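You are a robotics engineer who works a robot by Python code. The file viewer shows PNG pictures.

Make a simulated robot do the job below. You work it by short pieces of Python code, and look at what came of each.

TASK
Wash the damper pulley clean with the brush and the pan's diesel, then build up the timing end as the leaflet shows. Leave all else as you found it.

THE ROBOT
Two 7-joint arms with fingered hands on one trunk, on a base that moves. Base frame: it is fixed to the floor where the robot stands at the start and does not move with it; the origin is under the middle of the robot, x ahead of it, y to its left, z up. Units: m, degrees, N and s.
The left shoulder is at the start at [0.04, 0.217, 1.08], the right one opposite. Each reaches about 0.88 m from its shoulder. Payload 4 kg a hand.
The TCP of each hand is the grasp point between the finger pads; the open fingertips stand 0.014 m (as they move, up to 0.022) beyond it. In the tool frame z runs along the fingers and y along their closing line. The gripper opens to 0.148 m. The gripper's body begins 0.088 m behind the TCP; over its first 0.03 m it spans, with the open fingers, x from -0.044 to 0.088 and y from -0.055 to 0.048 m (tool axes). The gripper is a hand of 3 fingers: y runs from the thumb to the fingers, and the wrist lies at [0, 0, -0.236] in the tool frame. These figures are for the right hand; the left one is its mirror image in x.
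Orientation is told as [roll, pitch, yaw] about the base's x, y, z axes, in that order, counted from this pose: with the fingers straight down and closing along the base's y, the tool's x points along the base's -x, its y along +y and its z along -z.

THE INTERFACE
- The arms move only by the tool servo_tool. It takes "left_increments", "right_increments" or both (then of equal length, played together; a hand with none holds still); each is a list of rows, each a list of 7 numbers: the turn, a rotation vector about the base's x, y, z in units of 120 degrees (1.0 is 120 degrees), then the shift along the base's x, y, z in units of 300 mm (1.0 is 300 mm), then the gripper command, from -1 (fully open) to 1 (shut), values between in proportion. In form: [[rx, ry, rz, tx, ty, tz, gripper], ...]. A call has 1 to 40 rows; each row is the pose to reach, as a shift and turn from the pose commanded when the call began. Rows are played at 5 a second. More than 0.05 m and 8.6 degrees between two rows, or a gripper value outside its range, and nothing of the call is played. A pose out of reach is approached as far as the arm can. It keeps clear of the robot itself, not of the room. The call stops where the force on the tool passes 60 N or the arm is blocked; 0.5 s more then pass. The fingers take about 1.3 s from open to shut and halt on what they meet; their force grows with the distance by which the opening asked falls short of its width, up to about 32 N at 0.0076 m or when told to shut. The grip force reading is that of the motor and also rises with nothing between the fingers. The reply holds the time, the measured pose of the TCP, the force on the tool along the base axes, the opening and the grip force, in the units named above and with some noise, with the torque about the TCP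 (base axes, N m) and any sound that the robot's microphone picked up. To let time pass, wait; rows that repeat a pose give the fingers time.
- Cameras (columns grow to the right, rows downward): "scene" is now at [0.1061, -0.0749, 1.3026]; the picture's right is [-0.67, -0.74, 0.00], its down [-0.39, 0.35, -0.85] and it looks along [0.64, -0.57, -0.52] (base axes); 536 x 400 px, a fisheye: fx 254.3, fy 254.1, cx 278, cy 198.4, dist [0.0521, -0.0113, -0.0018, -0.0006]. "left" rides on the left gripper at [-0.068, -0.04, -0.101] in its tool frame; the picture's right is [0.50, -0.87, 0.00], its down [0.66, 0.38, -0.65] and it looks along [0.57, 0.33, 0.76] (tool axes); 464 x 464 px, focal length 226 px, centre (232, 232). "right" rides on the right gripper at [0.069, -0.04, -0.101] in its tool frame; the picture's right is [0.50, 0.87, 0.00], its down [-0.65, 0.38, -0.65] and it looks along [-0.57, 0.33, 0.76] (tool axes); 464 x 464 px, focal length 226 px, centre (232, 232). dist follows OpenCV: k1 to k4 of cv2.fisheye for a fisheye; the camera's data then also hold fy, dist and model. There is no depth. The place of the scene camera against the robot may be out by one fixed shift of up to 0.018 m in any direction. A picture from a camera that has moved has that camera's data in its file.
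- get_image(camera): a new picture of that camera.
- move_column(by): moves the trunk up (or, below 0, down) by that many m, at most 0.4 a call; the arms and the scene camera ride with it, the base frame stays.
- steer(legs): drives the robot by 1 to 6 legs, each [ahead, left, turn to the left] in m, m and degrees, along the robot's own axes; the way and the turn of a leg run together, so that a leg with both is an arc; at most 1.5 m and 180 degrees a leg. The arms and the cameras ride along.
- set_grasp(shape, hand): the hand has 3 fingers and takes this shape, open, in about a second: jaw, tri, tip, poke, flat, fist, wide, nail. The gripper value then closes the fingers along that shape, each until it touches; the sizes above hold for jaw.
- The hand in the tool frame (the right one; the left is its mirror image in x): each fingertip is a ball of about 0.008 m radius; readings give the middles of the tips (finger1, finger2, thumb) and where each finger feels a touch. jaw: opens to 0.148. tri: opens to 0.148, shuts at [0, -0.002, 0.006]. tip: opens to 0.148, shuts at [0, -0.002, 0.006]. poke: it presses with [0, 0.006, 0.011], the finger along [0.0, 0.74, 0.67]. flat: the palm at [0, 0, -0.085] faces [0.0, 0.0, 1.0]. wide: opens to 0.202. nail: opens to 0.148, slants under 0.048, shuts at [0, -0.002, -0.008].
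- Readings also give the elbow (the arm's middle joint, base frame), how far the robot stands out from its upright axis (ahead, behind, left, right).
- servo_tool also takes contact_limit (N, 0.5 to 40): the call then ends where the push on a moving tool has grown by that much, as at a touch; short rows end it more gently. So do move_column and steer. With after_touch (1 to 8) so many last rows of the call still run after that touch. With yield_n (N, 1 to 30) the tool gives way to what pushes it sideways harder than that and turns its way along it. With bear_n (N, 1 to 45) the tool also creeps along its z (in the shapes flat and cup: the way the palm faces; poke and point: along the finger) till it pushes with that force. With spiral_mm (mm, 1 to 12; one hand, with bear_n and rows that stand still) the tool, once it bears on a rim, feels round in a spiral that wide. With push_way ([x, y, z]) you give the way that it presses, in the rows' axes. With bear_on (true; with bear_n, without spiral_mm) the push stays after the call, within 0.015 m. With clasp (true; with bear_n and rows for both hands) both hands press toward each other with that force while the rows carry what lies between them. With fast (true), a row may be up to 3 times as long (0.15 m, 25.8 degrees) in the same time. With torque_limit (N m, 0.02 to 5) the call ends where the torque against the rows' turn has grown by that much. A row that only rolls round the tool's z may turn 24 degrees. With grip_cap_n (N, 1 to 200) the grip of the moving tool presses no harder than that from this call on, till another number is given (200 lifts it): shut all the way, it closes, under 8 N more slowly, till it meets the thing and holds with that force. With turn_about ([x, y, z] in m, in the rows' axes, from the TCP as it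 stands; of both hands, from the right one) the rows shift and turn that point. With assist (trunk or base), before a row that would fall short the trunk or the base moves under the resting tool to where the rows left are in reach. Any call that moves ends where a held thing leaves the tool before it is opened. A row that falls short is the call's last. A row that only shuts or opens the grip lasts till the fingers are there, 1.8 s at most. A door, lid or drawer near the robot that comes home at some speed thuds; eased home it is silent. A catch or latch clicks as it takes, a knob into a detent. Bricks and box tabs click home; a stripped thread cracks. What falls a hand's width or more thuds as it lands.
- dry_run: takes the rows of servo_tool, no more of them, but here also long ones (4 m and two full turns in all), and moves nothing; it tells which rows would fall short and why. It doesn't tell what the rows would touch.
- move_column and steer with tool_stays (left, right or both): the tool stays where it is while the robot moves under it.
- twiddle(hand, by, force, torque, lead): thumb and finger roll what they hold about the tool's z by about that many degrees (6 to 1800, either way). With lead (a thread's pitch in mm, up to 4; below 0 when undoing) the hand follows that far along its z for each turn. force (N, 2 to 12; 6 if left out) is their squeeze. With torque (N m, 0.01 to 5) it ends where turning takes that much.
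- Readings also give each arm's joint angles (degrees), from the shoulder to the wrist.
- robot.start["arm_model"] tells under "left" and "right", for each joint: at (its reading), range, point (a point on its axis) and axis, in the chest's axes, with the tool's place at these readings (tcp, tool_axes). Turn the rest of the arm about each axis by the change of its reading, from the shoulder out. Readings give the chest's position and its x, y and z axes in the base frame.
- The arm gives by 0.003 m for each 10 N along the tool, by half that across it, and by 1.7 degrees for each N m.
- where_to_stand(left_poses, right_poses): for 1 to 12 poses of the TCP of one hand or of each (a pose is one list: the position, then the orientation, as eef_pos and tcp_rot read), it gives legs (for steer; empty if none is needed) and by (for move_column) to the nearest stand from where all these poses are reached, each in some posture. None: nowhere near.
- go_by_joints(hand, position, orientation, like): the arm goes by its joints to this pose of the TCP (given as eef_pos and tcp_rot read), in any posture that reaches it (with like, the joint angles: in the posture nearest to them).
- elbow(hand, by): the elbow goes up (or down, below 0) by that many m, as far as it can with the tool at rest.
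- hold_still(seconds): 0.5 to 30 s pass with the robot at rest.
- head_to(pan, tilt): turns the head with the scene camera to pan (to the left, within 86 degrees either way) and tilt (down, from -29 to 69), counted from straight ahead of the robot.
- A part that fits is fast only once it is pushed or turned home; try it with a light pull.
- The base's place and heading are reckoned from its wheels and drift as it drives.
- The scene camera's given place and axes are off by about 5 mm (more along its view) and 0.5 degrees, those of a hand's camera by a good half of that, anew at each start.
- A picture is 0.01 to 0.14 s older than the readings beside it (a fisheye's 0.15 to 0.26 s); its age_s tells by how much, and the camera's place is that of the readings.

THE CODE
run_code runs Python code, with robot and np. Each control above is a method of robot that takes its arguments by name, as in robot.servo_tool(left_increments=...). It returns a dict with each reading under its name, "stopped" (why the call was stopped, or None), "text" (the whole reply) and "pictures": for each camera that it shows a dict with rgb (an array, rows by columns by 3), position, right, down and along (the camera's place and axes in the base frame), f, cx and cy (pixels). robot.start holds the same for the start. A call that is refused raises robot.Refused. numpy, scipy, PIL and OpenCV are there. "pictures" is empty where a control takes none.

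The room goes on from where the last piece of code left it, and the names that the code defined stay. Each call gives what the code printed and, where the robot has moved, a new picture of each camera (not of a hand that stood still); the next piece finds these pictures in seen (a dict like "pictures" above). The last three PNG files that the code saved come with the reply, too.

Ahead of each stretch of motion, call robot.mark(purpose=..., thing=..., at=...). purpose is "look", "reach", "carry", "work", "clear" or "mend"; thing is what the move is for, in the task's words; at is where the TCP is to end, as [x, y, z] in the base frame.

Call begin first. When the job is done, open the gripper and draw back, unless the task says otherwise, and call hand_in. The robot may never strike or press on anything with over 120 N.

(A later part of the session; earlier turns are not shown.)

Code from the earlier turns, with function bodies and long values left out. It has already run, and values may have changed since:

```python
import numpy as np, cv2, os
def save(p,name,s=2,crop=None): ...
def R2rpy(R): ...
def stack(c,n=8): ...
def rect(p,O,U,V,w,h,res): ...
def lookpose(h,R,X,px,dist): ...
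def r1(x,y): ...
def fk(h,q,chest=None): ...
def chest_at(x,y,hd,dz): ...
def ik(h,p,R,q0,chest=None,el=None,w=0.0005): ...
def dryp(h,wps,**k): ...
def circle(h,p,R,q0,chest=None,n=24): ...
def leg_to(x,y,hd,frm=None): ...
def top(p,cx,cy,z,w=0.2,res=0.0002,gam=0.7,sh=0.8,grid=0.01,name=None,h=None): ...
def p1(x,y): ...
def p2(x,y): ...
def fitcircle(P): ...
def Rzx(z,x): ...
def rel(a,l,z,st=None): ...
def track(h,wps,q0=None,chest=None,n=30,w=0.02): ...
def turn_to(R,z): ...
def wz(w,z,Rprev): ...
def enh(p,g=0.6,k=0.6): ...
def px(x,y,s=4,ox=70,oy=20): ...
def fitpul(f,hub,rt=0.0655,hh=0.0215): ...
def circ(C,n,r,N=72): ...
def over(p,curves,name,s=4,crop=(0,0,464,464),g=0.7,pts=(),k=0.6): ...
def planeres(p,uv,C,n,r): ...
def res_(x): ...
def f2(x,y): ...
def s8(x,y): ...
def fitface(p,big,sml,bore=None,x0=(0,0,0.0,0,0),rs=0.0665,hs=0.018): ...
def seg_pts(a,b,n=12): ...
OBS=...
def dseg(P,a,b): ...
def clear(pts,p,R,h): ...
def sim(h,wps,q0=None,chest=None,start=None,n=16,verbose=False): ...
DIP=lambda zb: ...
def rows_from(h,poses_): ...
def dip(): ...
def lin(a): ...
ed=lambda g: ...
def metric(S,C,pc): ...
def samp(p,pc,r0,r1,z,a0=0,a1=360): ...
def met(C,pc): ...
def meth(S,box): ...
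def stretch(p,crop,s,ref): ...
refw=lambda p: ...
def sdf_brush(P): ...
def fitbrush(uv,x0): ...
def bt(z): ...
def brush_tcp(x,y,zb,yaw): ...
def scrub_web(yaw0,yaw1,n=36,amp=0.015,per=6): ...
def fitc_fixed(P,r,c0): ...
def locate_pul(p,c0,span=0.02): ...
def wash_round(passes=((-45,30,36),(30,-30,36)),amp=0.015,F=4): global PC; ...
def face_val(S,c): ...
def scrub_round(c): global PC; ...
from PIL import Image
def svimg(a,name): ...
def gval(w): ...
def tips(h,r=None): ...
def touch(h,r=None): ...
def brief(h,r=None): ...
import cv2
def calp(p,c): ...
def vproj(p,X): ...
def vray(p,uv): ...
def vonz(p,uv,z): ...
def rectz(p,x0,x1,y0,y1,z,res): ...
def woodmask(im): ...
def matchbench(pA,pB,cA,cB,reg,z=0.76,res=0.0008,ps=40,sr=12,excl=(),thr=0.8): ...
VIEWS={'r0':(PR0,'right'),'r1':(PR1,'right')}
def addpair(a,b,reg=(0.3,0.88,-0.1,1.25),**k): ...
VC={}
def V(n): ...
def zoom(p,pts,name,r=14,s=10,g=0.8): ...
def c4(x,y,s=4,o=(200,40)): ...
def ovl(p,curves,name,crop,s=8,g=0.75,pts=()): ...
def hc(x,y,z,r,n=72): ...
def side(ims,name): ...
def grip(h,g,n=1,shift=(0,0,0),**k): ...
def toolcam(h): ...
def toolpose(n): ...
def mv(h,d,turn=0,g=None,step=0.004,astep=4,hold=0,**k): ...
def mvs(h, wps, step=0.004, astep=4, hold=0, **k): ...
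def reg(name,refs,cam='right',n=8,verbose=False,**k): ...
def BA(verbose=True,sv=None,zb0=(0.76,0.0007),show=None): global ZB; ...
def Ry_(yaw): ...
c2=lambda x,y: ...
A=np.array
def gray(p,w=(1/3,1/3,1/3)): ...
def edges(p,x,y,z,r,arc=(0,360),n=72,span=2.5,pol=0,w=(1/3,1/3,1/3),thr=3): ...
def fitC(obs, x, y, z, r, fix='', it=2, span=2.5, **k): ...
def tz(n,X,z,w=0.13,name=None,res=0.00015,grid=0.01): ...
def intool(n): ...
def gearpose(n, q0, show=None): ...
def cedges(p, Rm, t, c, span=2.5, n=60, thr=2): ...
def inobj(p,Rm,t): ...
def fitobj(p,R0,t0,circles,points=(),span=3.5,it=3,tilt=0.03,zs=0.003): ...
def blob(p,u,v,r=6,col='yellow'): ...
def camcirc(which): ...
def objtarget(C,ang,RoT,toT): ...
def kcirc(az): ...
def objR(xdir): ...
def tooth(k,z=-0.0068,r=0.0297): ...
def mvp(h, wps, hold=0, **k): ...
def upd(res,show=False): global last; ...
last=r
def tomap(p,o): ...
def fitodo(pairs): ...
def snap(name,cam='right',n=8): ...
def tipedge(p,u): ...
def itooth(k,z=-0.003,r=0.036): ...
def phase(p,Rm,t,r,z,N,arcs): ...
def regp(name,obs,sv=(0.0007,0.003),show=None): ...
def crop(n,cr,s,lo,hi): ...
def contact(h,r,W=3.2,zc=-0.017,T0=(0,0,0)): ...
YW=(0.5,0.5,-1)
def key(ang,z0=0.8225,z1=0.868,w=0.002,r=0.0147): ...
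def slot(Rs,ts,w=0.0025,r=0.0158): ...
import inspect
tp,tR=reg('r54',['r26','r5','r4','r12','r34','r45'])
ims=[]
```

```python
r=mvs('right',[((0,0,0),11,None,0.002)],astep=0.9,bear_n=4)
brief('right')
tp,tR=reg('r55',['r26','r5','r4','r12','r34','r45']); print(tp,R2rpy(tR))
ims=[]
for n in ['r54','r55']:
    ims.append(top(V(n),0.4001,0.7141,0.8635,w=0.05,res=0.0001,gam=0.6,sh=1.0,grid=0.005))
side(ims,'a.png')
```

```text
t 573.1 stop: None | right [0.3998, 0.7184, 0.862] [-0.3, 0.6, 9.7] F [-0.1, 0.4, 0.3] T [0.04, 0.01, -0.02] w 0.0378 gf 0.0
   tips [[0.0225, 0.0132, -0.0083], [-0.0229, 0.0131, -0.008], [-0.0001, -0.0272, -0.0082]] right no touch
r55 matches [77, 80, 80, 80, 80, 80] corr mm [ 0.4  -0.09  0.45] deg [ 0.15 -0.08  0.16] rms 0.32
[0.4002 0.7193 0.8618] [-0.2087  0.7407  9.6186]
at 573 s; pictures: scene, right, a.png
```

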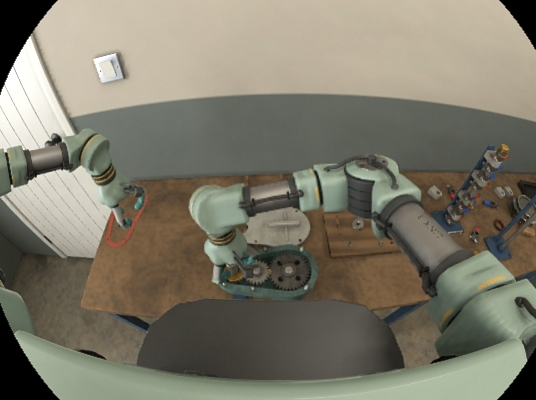

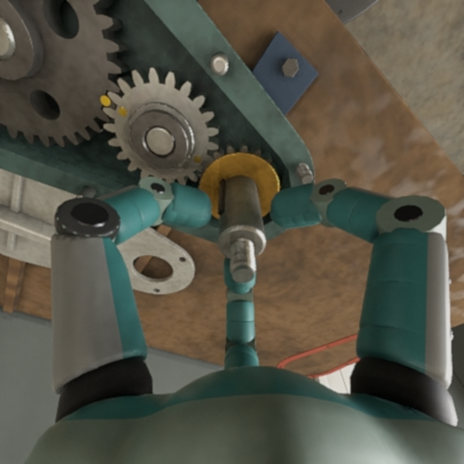

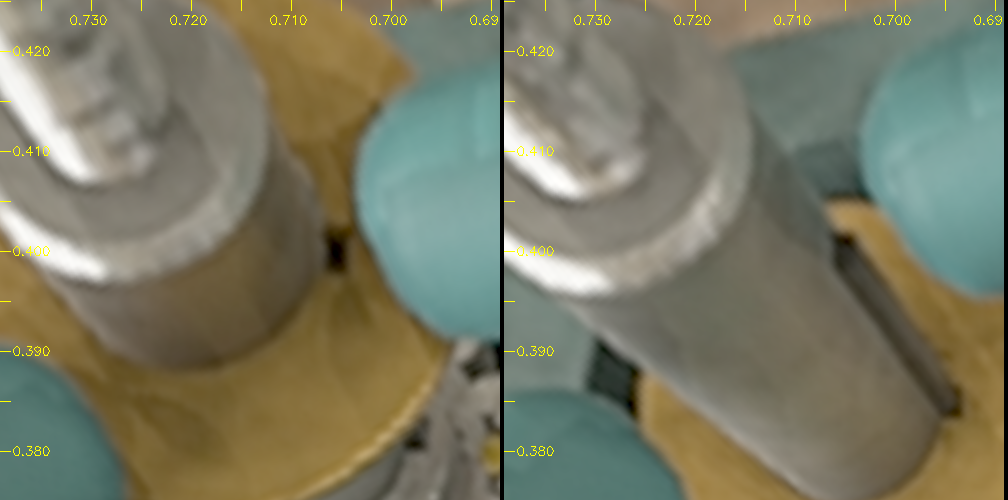

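```python
print(last['text'])
p=V('r55')
q=fitC([(p,(160,270))],0.4001,0.7201,0.826,0.0284,fix='xyr',w=YW,span=4); print(q)
q=fitC([(p,(160,270)),(p,(80,115)),(p,(-50,-25))],0.4001,0.7201,q[0][2],0.0284,fix='r',w=YW,span=3); print(q)
ovl(p,[hc(*q[0])],'a.png',(180,130,310,250),s=7)
```

```text
t: 573.1
left_eef_pos: [0.5014, 1.0195, 0.9305]
left_tcp_rot: [-0.2, 0.1, -70.2]
left_ft_force: [-0.2, -0.9, -1.0]
left_ft_torque: [-0.02, 0.01, 0.03]
left_gripper_width: 0.0425
left_gripper_force: 0.0
left_shape: nail
left_fingertips: [[-0.0264, 0.0158, -0.0081], [0.026, 0.0143, -0.0083], [-0.0007, -0.0295, -0.0089]]
left_joint angles: [101.5, 57.0, -127.1, 93.1, -105.3, 73.7, -148.9]
left_elbow: [0.2712, 1.1213, 1.2963]
right_eef_pos: [0.3998, 0.7184, 0.862]
right_tcp_rot: [-0.3, 0.6, 9.7]
right_ft_force: [-0.1, 0.4, 0.3]
right_ft_torque: [0.04, 0.01, -0.02]
right_gripper_width: 0.0378
right_gripper_force: 0.0
right_shape: nail
right_fingertips: [[0.0225, 0.0132, -0.0083], [-0.0229, 0.0131, -0.008], [-0.0001, -0.0272, -0.0082]]
right_joint angles: [72.0, -2.6, -100.6, 91.5, 101.7, -97.7, 28.3]
right_elbow: [0.407, 0.442, 1.1549]
right joints allow a turn about the tool's z of: [150.0, -200.0]
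trunk travel left (down, up): [-0.439, 0.067]
robot x, y, heading: [0.019, 0.6081, 0.9]
stands out: [0.553, 0.276, 0.59, 0.276]
chest position: [0.026, 0.6107, 1.268]
chest axes: [[0.9999, 0.0162, -0.0045], [-0.0162, 0.9999, -0.0021], [0.0044, 0.0022, 1.0]]
head pan, tilt: [0.0, 50.0]
stops so far: 1
(array([0.4001, 0.7201, 0.8253, 0.0284]), [72], 0.11)
(array([0.4001, 0.72  , 0.8255, 0.0284]), [72, 40, 0], 0.1)
at 573 s; pictures: a.png
```

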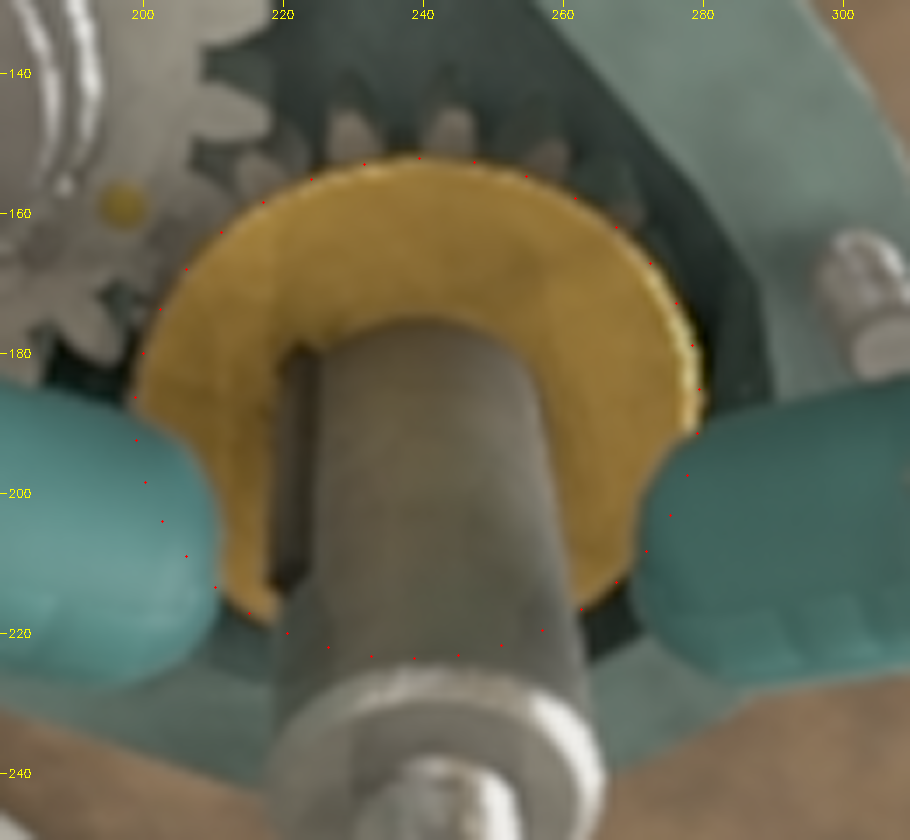

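```python
robot.mark(purpose='work',thing='oil slinger',at=[0.3998,0.7190,0.824])
r=mvs('right',[((0,0.0006,-0.031),0,None,0.009)]); brief('right')
r=mvs('right',[((0,0,-0.010),0,None,0.002)],contact_limit=10); brief('right'); contact('right',r,W=0.3,zc=0,T0=(0,0,0))
tp,tR=reg('r56',['r26','r5','r4','r12','r34','r45']); print(tp,R2rpy(tR))
p=V('r56')
q=fitC([(p,(175,250))],0.4001,0.7201,0.824,0.0284,fix='xyr',w=YW,span=4); print(q)
ovl(p,[hc(*q[0])],'a.png',(180,130,310,270),s=7)
```

```text
t 574.5 stop: None | right [0.3982, 0.7203, 0.8342] [0.2, 0.4, 10.0] F [-1.0, -0.9, 10.4] T [0.21, -0.01, 0.07] w 0.0381 gf 0.1
   tips [[0.0232, 0.0127, -0.0084], [-0.0216, 0.0122, -0.0097], [-0.0001, -0.0272, -0.0082]] right_touch: [[0.0345, 0.0231, -0.0067], [-0.0384, 0.0188, -0.0065], -]
t 576.0 stop: stopped in row 5 (right hand): the force on the tool changed by as much as was asked; the commanded pose now lies on the row's line, as far along as the tool got | right [0.3977, 0.7203, 0.8343] [0.6, 0.9, 10.8] F [-1.0, -2.0, 5.7] T [0.16, 0.03, 0.24] w 0.0355 gf 0.1
   tips [[0.0216, 0.0121, -0.0072], [-0.0223, 0.0152, -0.0069], [-0.0001, -0.0272, -0.0082]] right_touch: [[0.0342, 0.0233, -0.0061], [-0.0386, 0.0184, -0.0062], -]
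   | stopped in row 5 (right hand): the force on the tool changed by as much as was asked; the commanded pose now lies on the row's line, as far along as the tool got
contact at [-0.005   0.0267] r 0.0271 dir 101 F [-1. -2.  6.]
r56 matches [73, 54, 80, 80, 80, 80] corr mm [-0.4   0.15  0.66] deg [ 0.03 -0.03  0.12] rms 0.4
[0.3997 0.7204 0.8353] [ 0.7038  0.9998 10.6202]
(array([0.4001, 0.7201, 0.8249, 0.0284]), [72], 0.12)
at 576 s; pictures: scene, right, a.png
```

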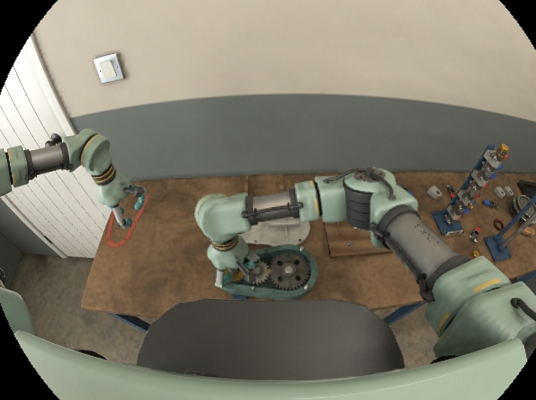

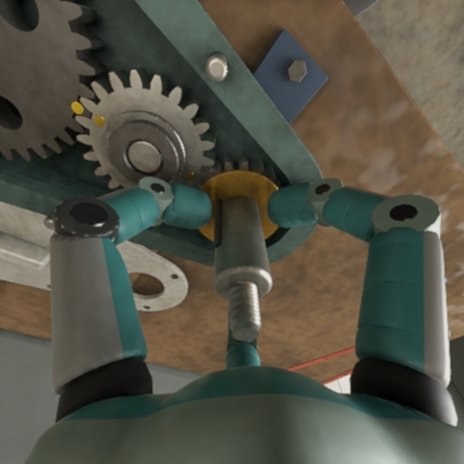

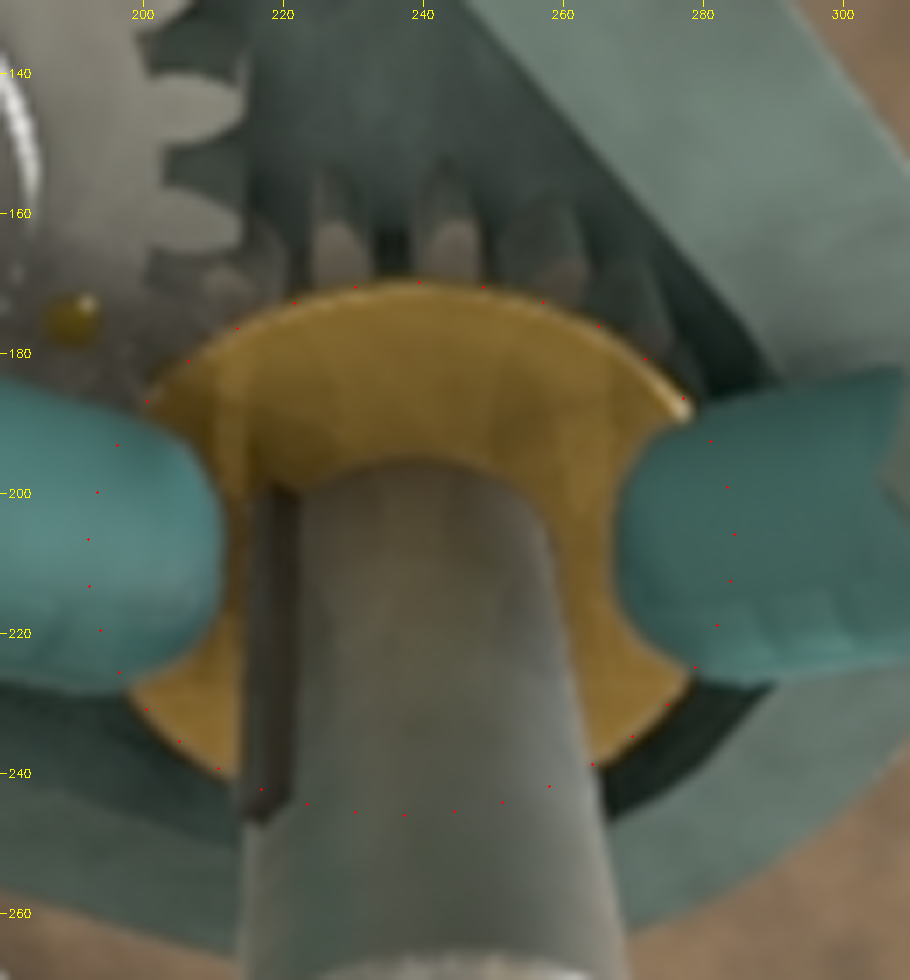

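```python
robot.mark(purpose='work',thing='oil slinger',at=[0.3990,0.7200,0.824])
r=mvs('right',[((0.0003,0,0.008),0,None,0.008),((0.0003,0,0.008),22,None,0.008),((0.0003,0,0.002),30,None,0.004)],astep=7); brief('right')
r=mvs('right',[((0,0,-0.014),0,None,0.003)],contact_limit=9); brief('right'); contact('right',r,W=0.3,zc=0,T0=(0,0,0))
tp,tR=reg('r57',['r26','r5','r4','r12','r34','r45']); print(tp,R2rpy(tR))
p=V('r57')
q=fitC([(p,(205,280))],0.4001,0.7201,0.824,0.0284,fix='xyr',w=YW,span=4); print(q)
ovl(p,[hc(*q[0])],'a.png',(180,130,310,270),s=7)
```

```text
t 578.1 stop: None | right [0.3999, 0.7191, 0.8354] [0.2, 0.6, 40.0] F [0.5, -0.5, -0.9] T [-0.02, 0.0, -0.03] w 0.0382 gf 0.1
   tips [[0.023, 0.0139, -0.0081], [-0.0228, 0.0133, -0.008], [-0.0001, -0.0272, -0.0082]] right no touch
t 579.4 stop: None | right [0.3983, 0.7203, 0.8241] [0.4, 0.5, 39.9] F [0.6, 0.4, 5.4] T [-0.01, 0.03, -0.01] w 0.0385 gf 0.2
   tips [[0.0235, 0.0132, -0.0074], [-0.0226, 0.0127, -0.0089], [-0.0001, -0.0272, -0.0082]] right_touch: [[0.0189, 0.0114, -0.0005], [-0.0191, 0.0097, -0.0009], [0.0003, -0.0281, -0.0004]]
contact at [-0.0053 -0.0018] r 0.0055 dir -162 F [0.6 0.4 5.7]
r57 matches [13, 22, 78, 80, 5, 43] corr mm [ 0.2  -0.52 -0.16] deg [ 0.07 -0.04  0.03] rms 0.34
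[0.3993 0.7209 0.825 ] [ 0.2417  0.6125 39.8459]
(array([0.4001, 0.7201, 0.8248, 0.0284]), [71], 0.12)
at 579 s; pictures: scene, right, a.png
```

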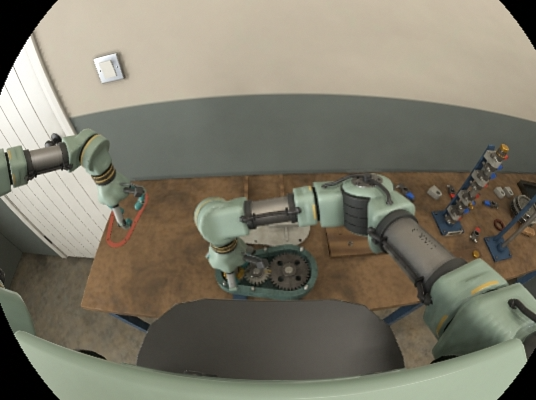

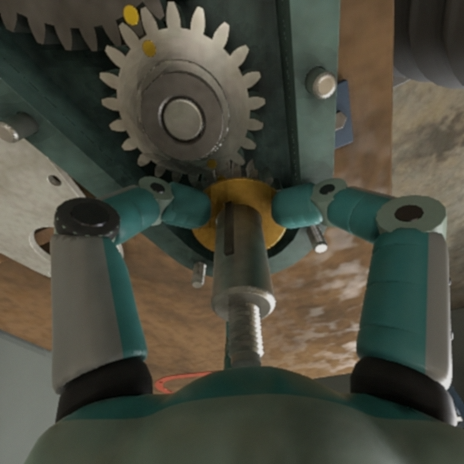

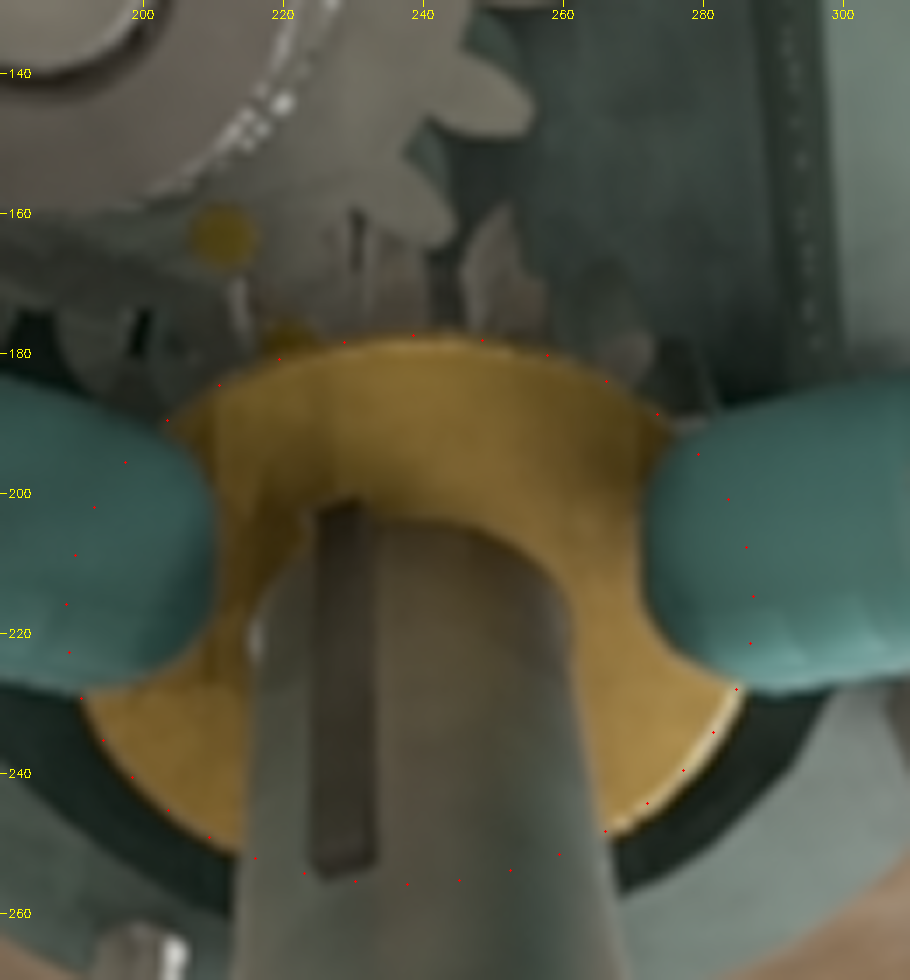

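```python
r=mvs('right',[((0,0,-0.004),0,None,0.002)],contact_limit=9); brief('right')
tp,tR=reg('r58',['r4','r12','r45','r5']); print(tp,R2rpy(tR))
p=V('r58')
q=fitC([(p,(205,280))],0.4001,0.7201,0.824,0.0284,fix='xyr',w=YW,span=4); print(q)
```

```text
t 580.7 stop: stopped in row 2 (right hand): the force on the tool changed by as much as was asked; the commanded pose now lies on the row's line, as far along as the tool got | right [0.4007, 0.7212, 0.8245] [0.3, 0.5, 39.9] F [-0.9, -0.3, 4.6] T [-0.02, 0.01, 0.02] w 0.0359 gf 0.2
   tips [[0.0235, 0.0132, -0.0074], [-0.0228, 0.0129, -0.0075], [0.0, -0.0268, -0.009]] right_touch: [[0.0182, 0.0119, 0.0001], [-0.0185, 0.0088, 0.0007], [-0.0008, -0.025, 0.0001]]
   | stopped in row 2 (right hand): the force on the tool changed by as much as was asked; the commanded pose now lies on the row's line, as far along as the tool got
r58 matches [80, 80, 46, 26] corr mm [ 0.22 -0.29 -0.45] deg [ 0.07 -0.03  0.05] rms 0.38
[0.3998 0.7219 0.8253] [ 0.2098  0.5899 39.8217]
(array([0.4001, 0.7201, 0.8251, 0.0284]), [72], 0.1)
at 581 s; pictures: scene
```

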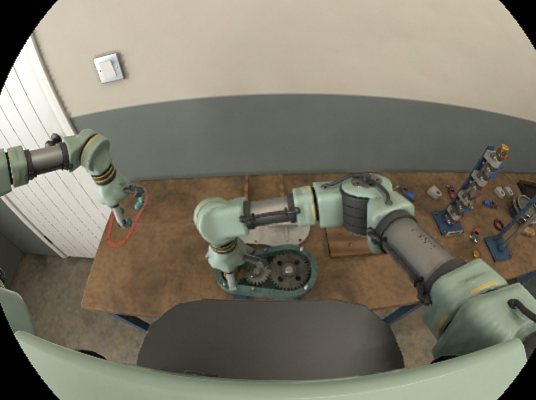

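```python
tp,tR=reg('l16',['l0','l1','l15'],cam='left'); print(tp,R2rpy(tR))
p=V('l16'); save(p,'a.png',2)
top(p,0.62,1.17,0.761,w=0.24,h=0.34,res=0.00035,name='b.png',grid=0.01)
```

```text
l16 matches [41, 59, 80] corr mm [0.34 0.88 0.91] deg [-0.09 -0.16 -0.18] rms 1.2
[0.5022 1.0203 0.9299] [ -0.0128   0.1677 -70.0831]
at 581 s; pictures: a.png, b.png
```

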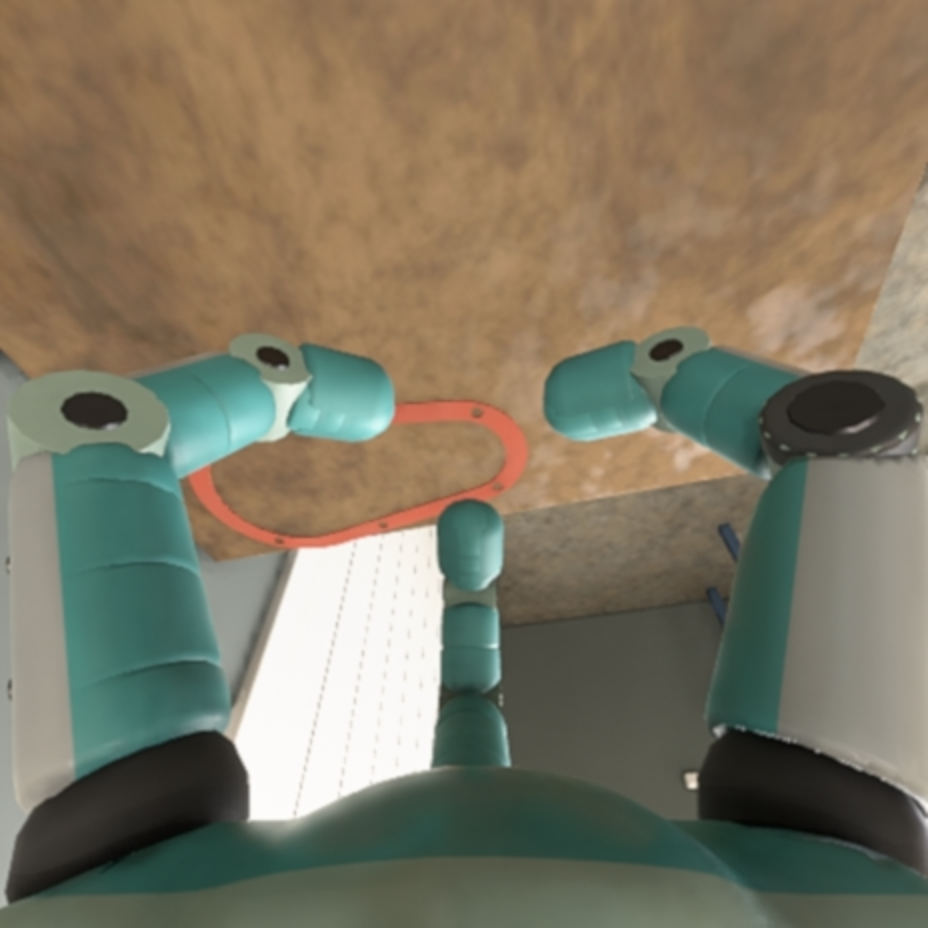

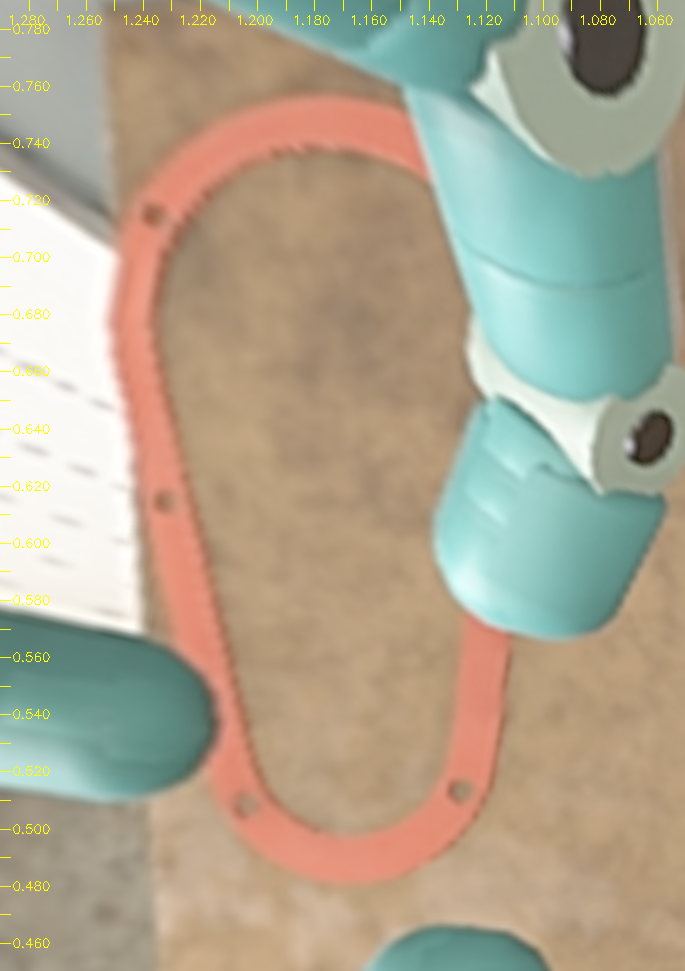

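```python
c=A([0.585,0.60,0.79]); L=[]
for n,(p0,cam) in VIEWS.items():
    if cam=='scene': continue
    p=V(n); d=c-p['position']; 
    if d@p['along']<=0: continue
    uv=vproj(p,c)[0]
    if 20<uv[0]<444 and 20<uv[1]<380: L.append((n,np.round(uv),np.round(np.linalg.norm(d),3),np.round(p['position'],2)))
for l in L: print(l)
ims=[]
for n,uv,d,_ in L:
    im=np.asarray(VIEWS[n][0]['rgb']).astype(np.uint8).copy(); im=cv2.resize(im,(232,232),interpolation=cv2.INTER_AREA); cv2.putText(im,n,(5,225),0,0.6,(255,255,0),2); cv2.circle(im,(int(uv[0]/2),int(uv[1]/2)),3,(255,0,0),1); ims.append(im)
while len(ims)%8: ims.append(ims[0]*0)
Image.fromarray(np.vstack([np.hstack(ims[i:i+8]) for i in range(0,len(ims),8)])).save('a.png')
```

```text
('r4', array([199., 276.]), np.float64(0.391), array([0.29, 0.68, 1.03]))
('r5', array([204., 311.]), np.float64(0.374), array([0.27, 0.67, 0.98]))
('r6', array([202., 325.]), np.float64(0.362), array([0.27, 0.67, 0.95]))
('r7', array([201., 330.]), np.float64(0.359), array([0.27, 0.67, 0.95]))
('r8', array([203., 321.]), np.float64(0.367), array([0.27, 0.67, 0.96]))
('r9', array([201., 323.]), np.float64(0.362), array([0.27, 0.67, 0.96]))
('r10', array([204., 310.]), np.float64(0.373), array([0.27, 0.67, 0.98]))
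('r12', array([112., 202.]), np.float64(0.25), array([0.42, 0.57, 0.98]))
('r13', array([117., 206.]), np.float64(0.251), array([0.42, 0.56, 0.98]))
('r14', array([380., 315.]), np.float64(0.401), array([0.31, 0.36, 0.95]))
('r15', array([375., 359.]), np.float64(0.39), array([0.31, 0.35, 0.91]))
('r17', array([379., 368.]), np.float64(0.388), array([0.31, 0.35, 0.9 ]))
('r18', array([379., 368.]), np.float64(0.388), array([0.31, 0.35, 0.9 ]))
('r19', array([101., 257.]), np.float64(0.285), array([0.38, 0.5 , 0.95]))
('r20', array([ 87., 284.]), np.float64(0.265), array([0.38, 0.5 , 0.92]))
('r21', array([ 87., 284.]), np.float64(0.266), array([0.38, 0.49, 0.92]))
('r22', array([ 88., 284.]), np.float64(0.264), array([0.38, 0.49, 0.92]))
('r23', array([106., 252.]), np.float64(0.288), array([0.38, 0.49, 0.96]))
('r26', array([223., 276.]), np.float64(0.386), array([0.33, 0.76, 1.03]))
('r27', array([221., 286.]), np.float64(0.367), array([0.33, 0.76, 1.  ]))
('r28', array([220., 338.]), np.float64(0.331), array([0.33, 0.75, 0.93]))
('r29', array([223., 279.]), np.float64(0.378), array([0.33, 0.75, 1.02]))
('r32', array([136., 292.]), np.float64(0.306), array([0.33, 0.63, 0.95]))
('r33', array([129., 314.]), np.float64(0.291), array([0.33, 0.63, 0.92]))
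('r34', array([144., 276.]), np.float64(0.319), array([0.33, 0.63, 0.97]))
('r35', array([420., 269.]), np.float64(0.353), array([0.46, 0.32, 0.96]))
('r36', array([300., 377.]), np.float64(0.368), array([0.49, 0.26, 0.89]))
('r37', array([298., 364.]), np.float64(0.373), array([0.49, 0.26, 0.91]))
('r38', array([135., 301.]), np.float64(0.295), array([0.33, 0.63, 0.93]))
('r39', array([130., 307.]), np.float64(0.291), array([0.33, 0.63, 0.93]))
('r40', array([139., 279.]), np.float64(0.314), array([0.33, 0.63, 0.97]))
('r41', array([227., 335.]), np.float64(0.302), array([0.59, 0.33, 0.92]))
('r42', array([229., 355.]), np.float64(0.291), array([0.59, 0.33, 0.89]))
('r43', array([229., 359.]), np.float64(0.292), array([0.59, 0.33, 0.89]))
('r44', array([231., 332.]), np.float64(0.301), array([0.6 , 0.33, 0.92]))
('r45', array([159., 286.]), np.float64(0.355), array([0.32, 0.72, 0.99]))
('r46', array([158., 290.]), np.float64(0.349), array([0.32, 0.72, 0.98]))
('r47', array([153., 310.]), np.float64(0.333), array([0.32, 0.72, 0.95]))
('r48', array([156., 317.]), np.float64(0.329), array([0.32, 0.72, 0.94]))
('r49', array([141., 309.]), np.float64(0.329), array([0.32, 0.71, 0.95]))
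('r50', array([166., 318.]), np.float64(0.332), array([0.32, 0.73, 0.95]))
('r51', array([ 59., 239.]), np.float64(0.322), array([0.34, 0.67, 0.98]))
('r52', array([ 59., 239.]), np.float64(0.322), array([0.34, 0.67, 0.98]))
('r53', array([ 51., 247.]), np.float64(0.316), array([0.33, 0.67, 0.97]))
('r54', array([ 64., 256.]), np.float64(0.319), array([0.33, 0.68, 0.97]))
('r55', array([ 30., 233.]), np.float64(0.308), array([0.34, 0.66, 0.97]))
at 581 s; pictures: a.png
```

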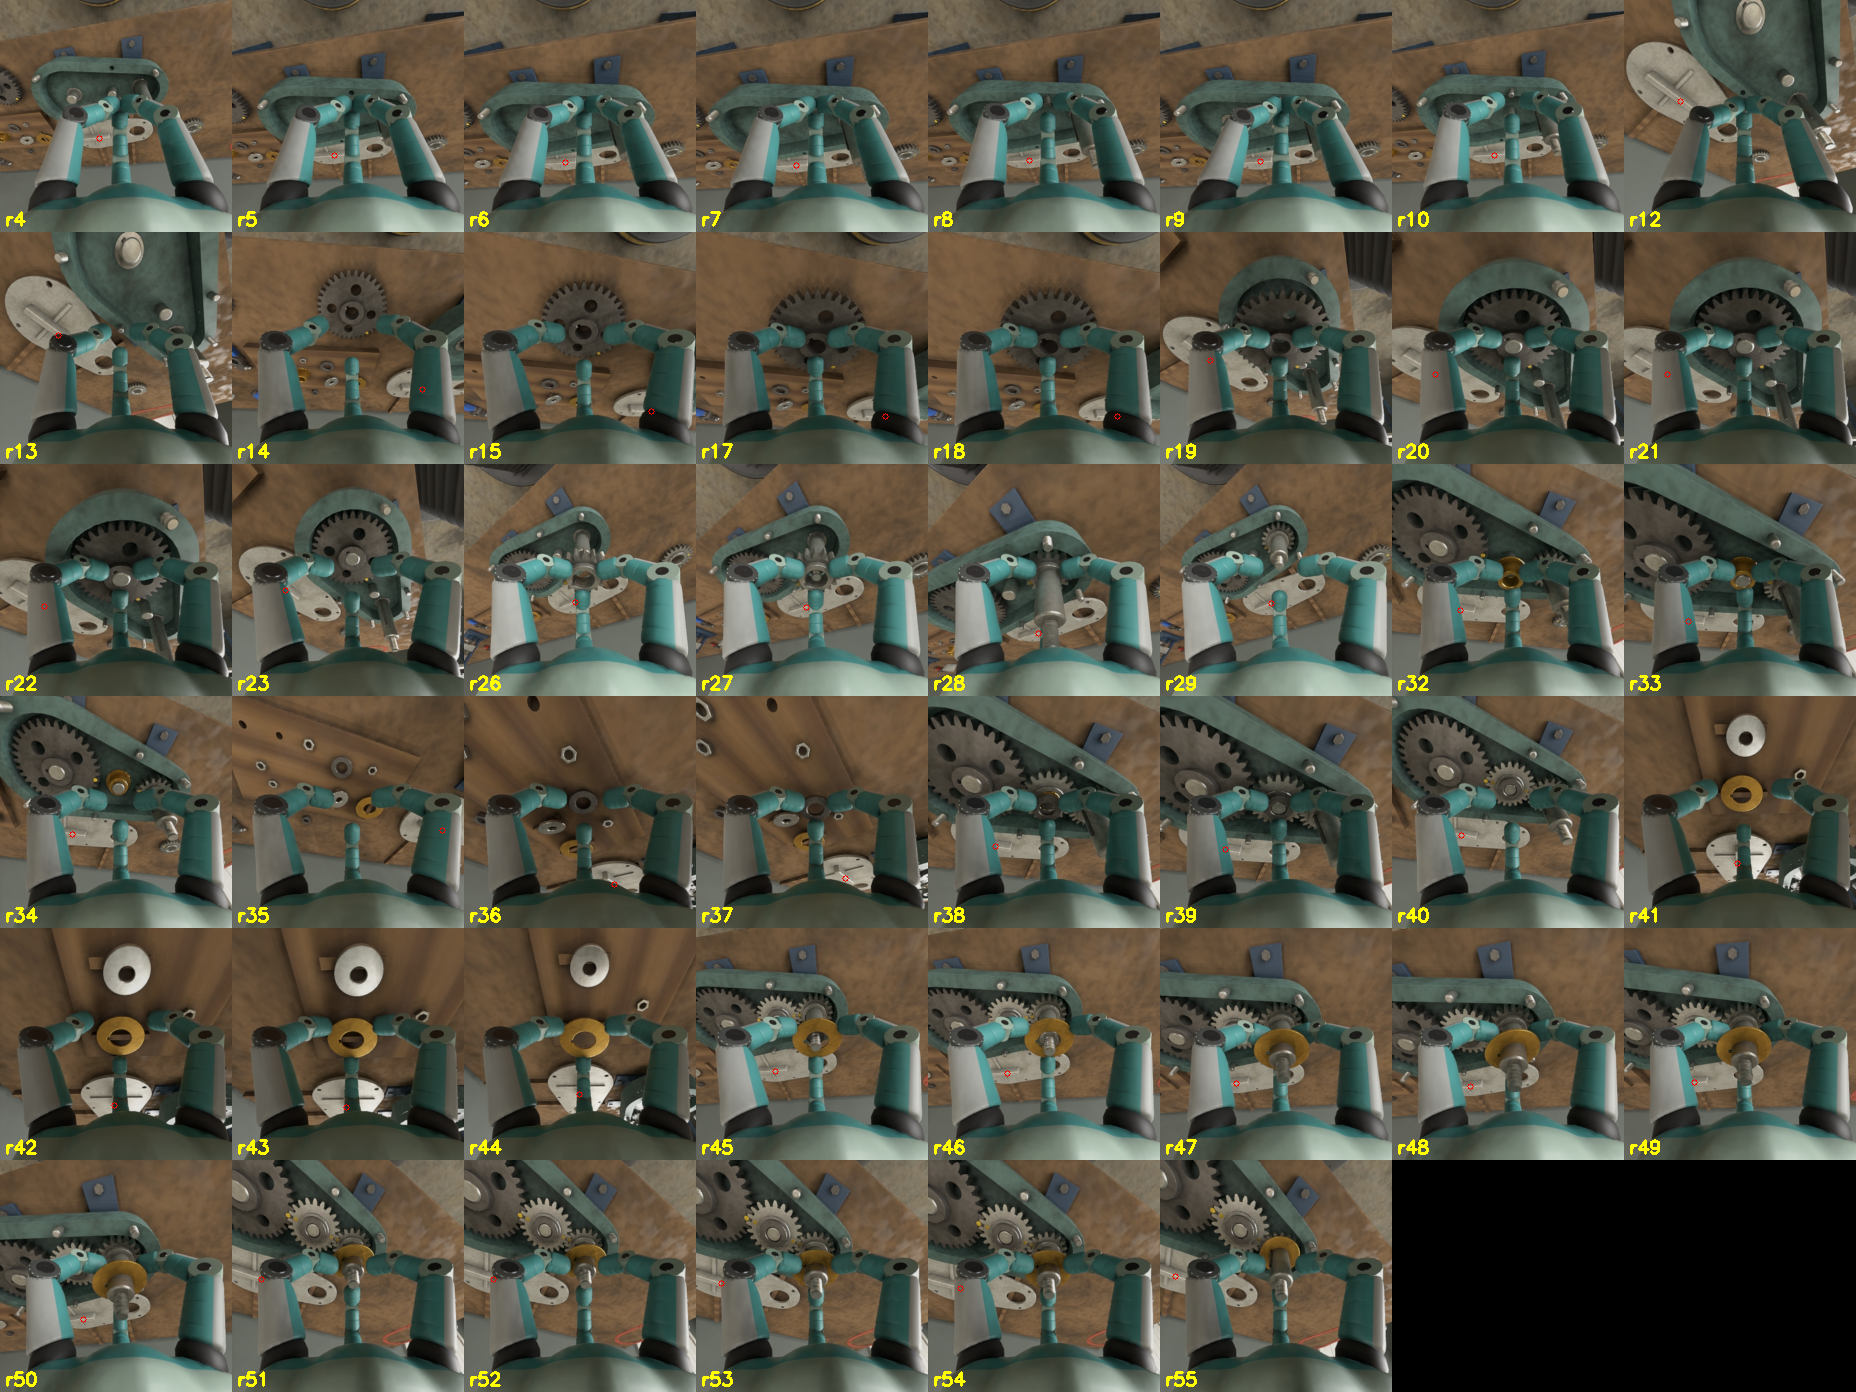

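```python
ims=[]
for n in ['r12','r37','r41','r45']:
    p=V(n); uv=vproj(p,A([0.585,0.61,0.785]))[0]; u,v=int(uv[0]),int(uv[1])
    u0=max(0,u-65); ims.append(ovl(p,[],None,(u0,v-70,u0+130,v+50),s=7,g=1.3))
Image.fromarray(np.vstack([np.hstack(ims[:2]),np.hstack(ims[2:])])).save('a.png')
print(last['left_joint angles'], OBS)
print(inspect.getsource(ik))
```

```text
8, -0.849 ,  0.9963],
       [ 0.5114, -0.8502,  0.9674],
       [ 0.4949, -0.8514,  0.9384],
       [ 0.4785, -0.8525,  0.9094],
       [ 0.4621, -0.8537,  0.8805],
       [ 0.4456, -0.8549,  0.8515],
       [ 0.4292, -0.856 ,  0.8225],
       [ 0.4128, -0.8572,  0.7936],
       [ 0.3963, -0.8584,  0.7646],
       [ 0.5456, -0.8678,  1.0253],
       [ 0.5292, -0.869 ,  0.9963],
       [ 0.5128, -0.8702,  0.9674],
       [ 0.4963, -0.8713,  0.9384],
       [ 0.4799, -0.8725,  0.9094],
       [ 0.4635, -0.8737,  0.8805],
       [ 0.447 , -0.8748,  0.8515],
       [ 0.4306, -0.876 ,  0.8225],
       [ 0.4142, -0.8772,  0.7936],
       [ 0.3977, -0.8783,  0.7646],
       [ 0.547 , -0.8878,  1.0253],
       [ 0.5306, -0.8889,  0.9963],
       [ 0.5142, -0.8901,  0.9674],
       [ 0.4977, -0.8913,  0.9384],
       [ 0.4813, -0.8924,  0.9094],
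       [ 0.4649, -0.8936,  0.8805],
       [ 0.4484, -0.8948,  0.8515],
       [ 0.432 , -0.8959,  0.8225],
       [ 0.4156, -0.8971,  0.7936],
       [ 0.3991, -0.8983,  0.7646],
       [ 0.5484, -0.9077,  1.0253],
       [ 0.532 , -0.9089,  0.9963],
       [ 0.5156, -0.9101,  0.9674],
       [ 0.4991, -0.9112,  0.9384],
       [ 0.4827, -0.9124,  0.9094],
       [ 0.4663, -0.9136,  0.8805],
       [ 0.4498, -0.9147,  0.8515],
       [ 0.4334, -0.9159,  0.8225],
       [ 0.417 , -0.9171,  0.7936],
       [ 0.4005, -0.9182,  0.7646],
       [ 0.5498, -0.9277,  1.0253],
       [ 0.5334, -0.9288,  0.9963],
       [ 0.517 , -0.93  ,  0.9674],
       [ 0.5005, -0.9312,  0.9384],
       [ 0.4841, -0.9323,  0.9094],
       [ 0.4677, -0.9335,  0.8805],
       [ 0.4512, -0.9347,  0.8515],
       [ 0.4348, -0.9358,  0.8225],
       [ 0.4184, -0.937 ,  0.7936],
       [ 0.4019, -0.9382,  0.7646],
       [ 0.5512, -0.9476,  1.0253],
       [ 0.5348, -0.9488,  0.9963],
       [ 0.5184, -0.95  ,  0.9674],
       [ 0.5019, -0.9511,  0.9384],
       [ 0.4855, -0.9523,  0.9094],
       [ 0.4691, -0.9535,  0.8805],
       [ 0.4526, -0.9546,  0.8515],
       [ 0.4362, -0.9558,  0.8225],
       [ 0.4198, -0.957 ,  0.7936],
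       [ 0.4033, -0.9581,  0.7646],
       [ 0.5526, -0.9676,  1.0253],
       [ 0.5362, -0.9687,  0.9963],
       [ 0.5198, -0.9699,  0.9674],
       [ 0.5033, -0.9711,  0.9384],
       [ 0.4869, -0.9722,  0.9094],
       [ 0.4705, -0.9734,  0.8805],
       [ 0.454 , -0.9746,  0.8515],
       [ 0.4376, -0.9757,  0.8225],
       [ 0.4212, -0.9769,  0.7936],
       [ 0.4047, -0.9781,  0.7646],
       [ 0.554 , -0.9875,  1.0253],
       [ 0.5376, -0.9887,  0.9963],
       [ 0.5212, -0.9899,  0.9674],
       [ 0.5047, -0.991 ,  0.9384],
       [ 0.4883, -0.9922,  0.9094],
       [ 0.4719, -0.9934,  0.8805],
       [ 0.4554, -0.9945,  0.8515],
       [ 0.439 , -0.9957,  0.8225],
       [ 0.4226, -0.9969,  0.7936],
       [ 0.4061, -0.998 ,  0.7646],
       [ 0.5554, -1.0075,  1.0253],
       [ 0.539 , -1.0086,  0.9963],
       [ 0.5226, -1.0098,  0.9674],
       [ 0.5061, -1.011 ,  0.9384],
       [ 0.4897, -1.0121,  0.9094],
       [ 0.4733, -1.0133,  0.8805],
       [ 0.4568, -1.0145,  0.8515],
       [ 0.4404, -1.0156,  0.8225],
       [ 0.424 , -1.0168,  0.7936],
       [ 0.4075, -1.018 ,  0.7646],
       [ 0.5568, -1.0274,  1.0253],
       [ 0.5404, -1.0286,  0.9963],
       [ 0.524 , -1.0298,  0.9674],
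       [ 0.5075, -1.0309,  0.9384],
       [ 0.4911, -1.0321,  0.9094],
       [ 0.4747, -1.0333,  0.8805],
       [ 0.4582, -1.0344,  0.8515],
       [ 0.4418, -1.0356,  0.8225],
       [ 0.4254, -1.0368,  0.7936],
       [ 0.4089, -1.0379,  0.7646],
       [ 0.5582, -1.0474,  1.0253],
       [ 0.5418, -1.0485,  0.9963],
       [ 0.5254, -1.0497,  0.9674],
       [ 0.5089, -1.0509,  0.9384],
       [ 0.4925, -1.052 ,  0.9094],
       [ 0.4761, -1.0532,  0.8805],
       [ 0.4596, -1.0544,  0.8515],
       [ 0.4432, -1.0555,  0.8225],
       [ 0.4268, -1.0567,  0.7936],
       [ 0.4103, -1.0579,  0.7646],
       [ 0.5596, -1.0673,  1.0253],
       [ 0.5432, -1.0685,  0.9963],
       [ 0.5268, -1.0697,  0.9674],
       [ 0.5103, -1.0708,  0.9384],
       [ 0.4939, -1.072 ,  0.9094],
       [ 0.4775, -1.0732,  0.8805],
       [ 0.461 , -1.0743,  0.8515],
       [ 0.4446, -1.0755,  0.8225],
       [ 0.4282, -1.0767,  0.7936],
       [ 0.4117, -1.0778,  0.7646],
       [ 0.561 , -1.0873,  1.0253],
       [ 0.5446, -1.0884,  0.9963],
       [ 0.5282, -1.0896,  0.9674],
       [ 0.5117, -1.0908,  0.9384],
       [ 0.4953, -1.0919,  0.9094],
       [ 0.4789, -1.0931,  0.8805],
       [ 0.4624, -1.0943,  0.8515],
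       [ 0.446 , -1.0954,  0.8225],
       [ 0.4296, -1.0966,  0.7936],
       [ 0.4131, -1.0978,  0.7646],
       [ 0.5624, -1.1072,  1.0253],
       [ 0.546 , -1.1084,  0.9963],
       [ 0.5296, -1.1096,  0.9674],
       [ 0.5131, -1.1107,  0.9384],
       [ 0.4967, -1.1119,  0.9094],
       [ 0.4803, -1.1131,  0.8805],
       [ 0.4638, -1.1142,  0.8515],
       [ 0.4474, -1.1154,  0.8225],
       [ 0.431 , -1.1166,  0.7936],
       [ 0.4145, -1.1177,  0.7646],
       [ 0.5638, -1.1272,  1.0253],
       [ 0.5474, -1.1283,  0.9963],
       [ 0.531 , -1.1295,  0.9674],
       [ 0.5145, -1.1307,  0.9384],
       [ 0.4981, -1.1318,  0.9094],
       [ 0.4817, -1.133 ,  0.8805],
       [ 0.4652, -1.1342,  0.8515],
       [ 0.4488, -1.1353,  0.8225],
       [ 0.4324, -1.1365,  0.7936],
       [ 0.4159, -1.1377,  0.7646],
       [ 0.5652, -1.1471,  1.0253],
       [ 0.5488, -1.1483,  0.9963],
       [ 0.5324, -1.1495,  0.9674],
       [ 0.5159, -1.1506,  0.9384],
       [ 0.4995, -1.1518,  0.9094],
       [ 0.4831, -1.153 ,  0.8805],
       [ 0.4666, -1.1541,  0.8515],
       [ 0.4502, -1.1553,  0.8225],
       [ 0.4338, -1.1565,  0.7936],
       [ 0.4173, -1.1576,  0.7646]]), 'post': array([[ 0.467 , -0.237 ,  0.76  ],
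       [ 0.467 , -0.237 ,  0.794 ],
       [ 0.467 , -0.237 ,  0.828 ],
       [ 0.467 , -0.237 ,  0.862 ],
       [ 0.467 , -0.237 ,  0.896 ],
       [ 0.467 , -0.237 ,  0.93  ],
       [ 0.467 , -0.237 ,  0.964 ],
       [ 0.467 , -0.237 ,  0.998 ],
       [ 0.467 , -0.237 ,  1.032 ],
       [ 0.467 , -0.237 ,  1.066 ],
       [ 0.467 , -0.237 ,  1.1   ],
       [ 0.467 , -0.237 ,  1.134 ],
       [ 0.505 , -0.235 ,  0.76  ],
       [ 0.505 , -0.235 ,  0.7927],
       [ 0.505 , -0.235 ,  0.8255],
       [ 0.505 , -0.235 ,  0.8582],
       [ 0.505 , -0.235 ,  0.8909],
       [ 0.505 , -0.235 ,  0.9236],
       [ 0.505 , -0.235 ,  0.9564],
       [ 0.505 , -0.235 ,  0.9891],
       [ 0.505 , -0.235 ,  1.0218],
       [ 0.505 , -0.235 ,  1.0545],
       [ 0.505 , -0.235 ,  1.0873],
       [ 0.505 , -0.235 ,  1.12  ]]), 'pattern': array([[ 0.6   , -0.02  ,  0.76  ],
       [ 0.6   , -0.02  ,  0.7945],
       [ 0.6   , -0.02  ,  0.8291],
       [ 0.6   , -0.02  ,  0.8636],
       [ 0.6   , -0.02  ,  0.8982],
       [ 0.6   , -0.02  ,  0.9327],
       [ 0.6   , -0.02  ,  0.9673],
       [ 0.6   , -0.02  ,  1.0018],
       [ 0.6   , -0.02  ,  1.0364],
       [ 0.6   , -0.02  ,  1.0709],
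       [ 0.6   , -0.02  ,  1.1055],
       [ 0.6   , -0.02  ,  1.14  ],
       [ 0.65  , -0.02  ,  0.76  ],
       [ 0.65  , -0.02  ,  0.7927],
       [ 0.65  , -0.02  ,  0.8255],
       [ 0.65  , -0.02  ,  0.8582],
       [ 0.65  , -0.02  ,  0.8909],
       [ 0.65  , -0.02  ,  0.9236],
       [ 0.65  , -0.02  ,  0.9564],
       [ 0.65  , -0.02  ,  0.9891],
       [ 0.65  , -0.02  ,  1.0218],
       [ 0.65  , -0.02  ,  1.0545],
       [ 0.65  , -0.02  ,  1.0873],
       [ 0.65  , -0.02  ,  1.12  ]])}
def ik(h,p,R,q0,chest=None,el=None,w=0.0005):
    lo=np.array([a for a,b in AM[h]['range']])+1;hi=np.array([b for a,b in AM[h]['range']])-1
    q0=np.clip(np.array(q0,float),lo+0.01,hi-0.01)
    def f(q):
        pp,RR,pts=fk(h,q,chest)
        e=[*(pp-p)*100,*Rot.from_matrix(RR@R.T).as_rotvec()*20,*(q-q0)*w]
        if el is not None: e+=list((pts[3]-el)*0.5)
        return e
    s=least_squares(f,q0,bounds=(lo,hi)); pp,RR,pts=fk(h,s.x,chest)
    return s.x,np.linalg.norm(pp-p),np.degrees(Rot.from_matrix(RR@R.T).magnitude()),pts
at 581 s; pictures: a.png
```

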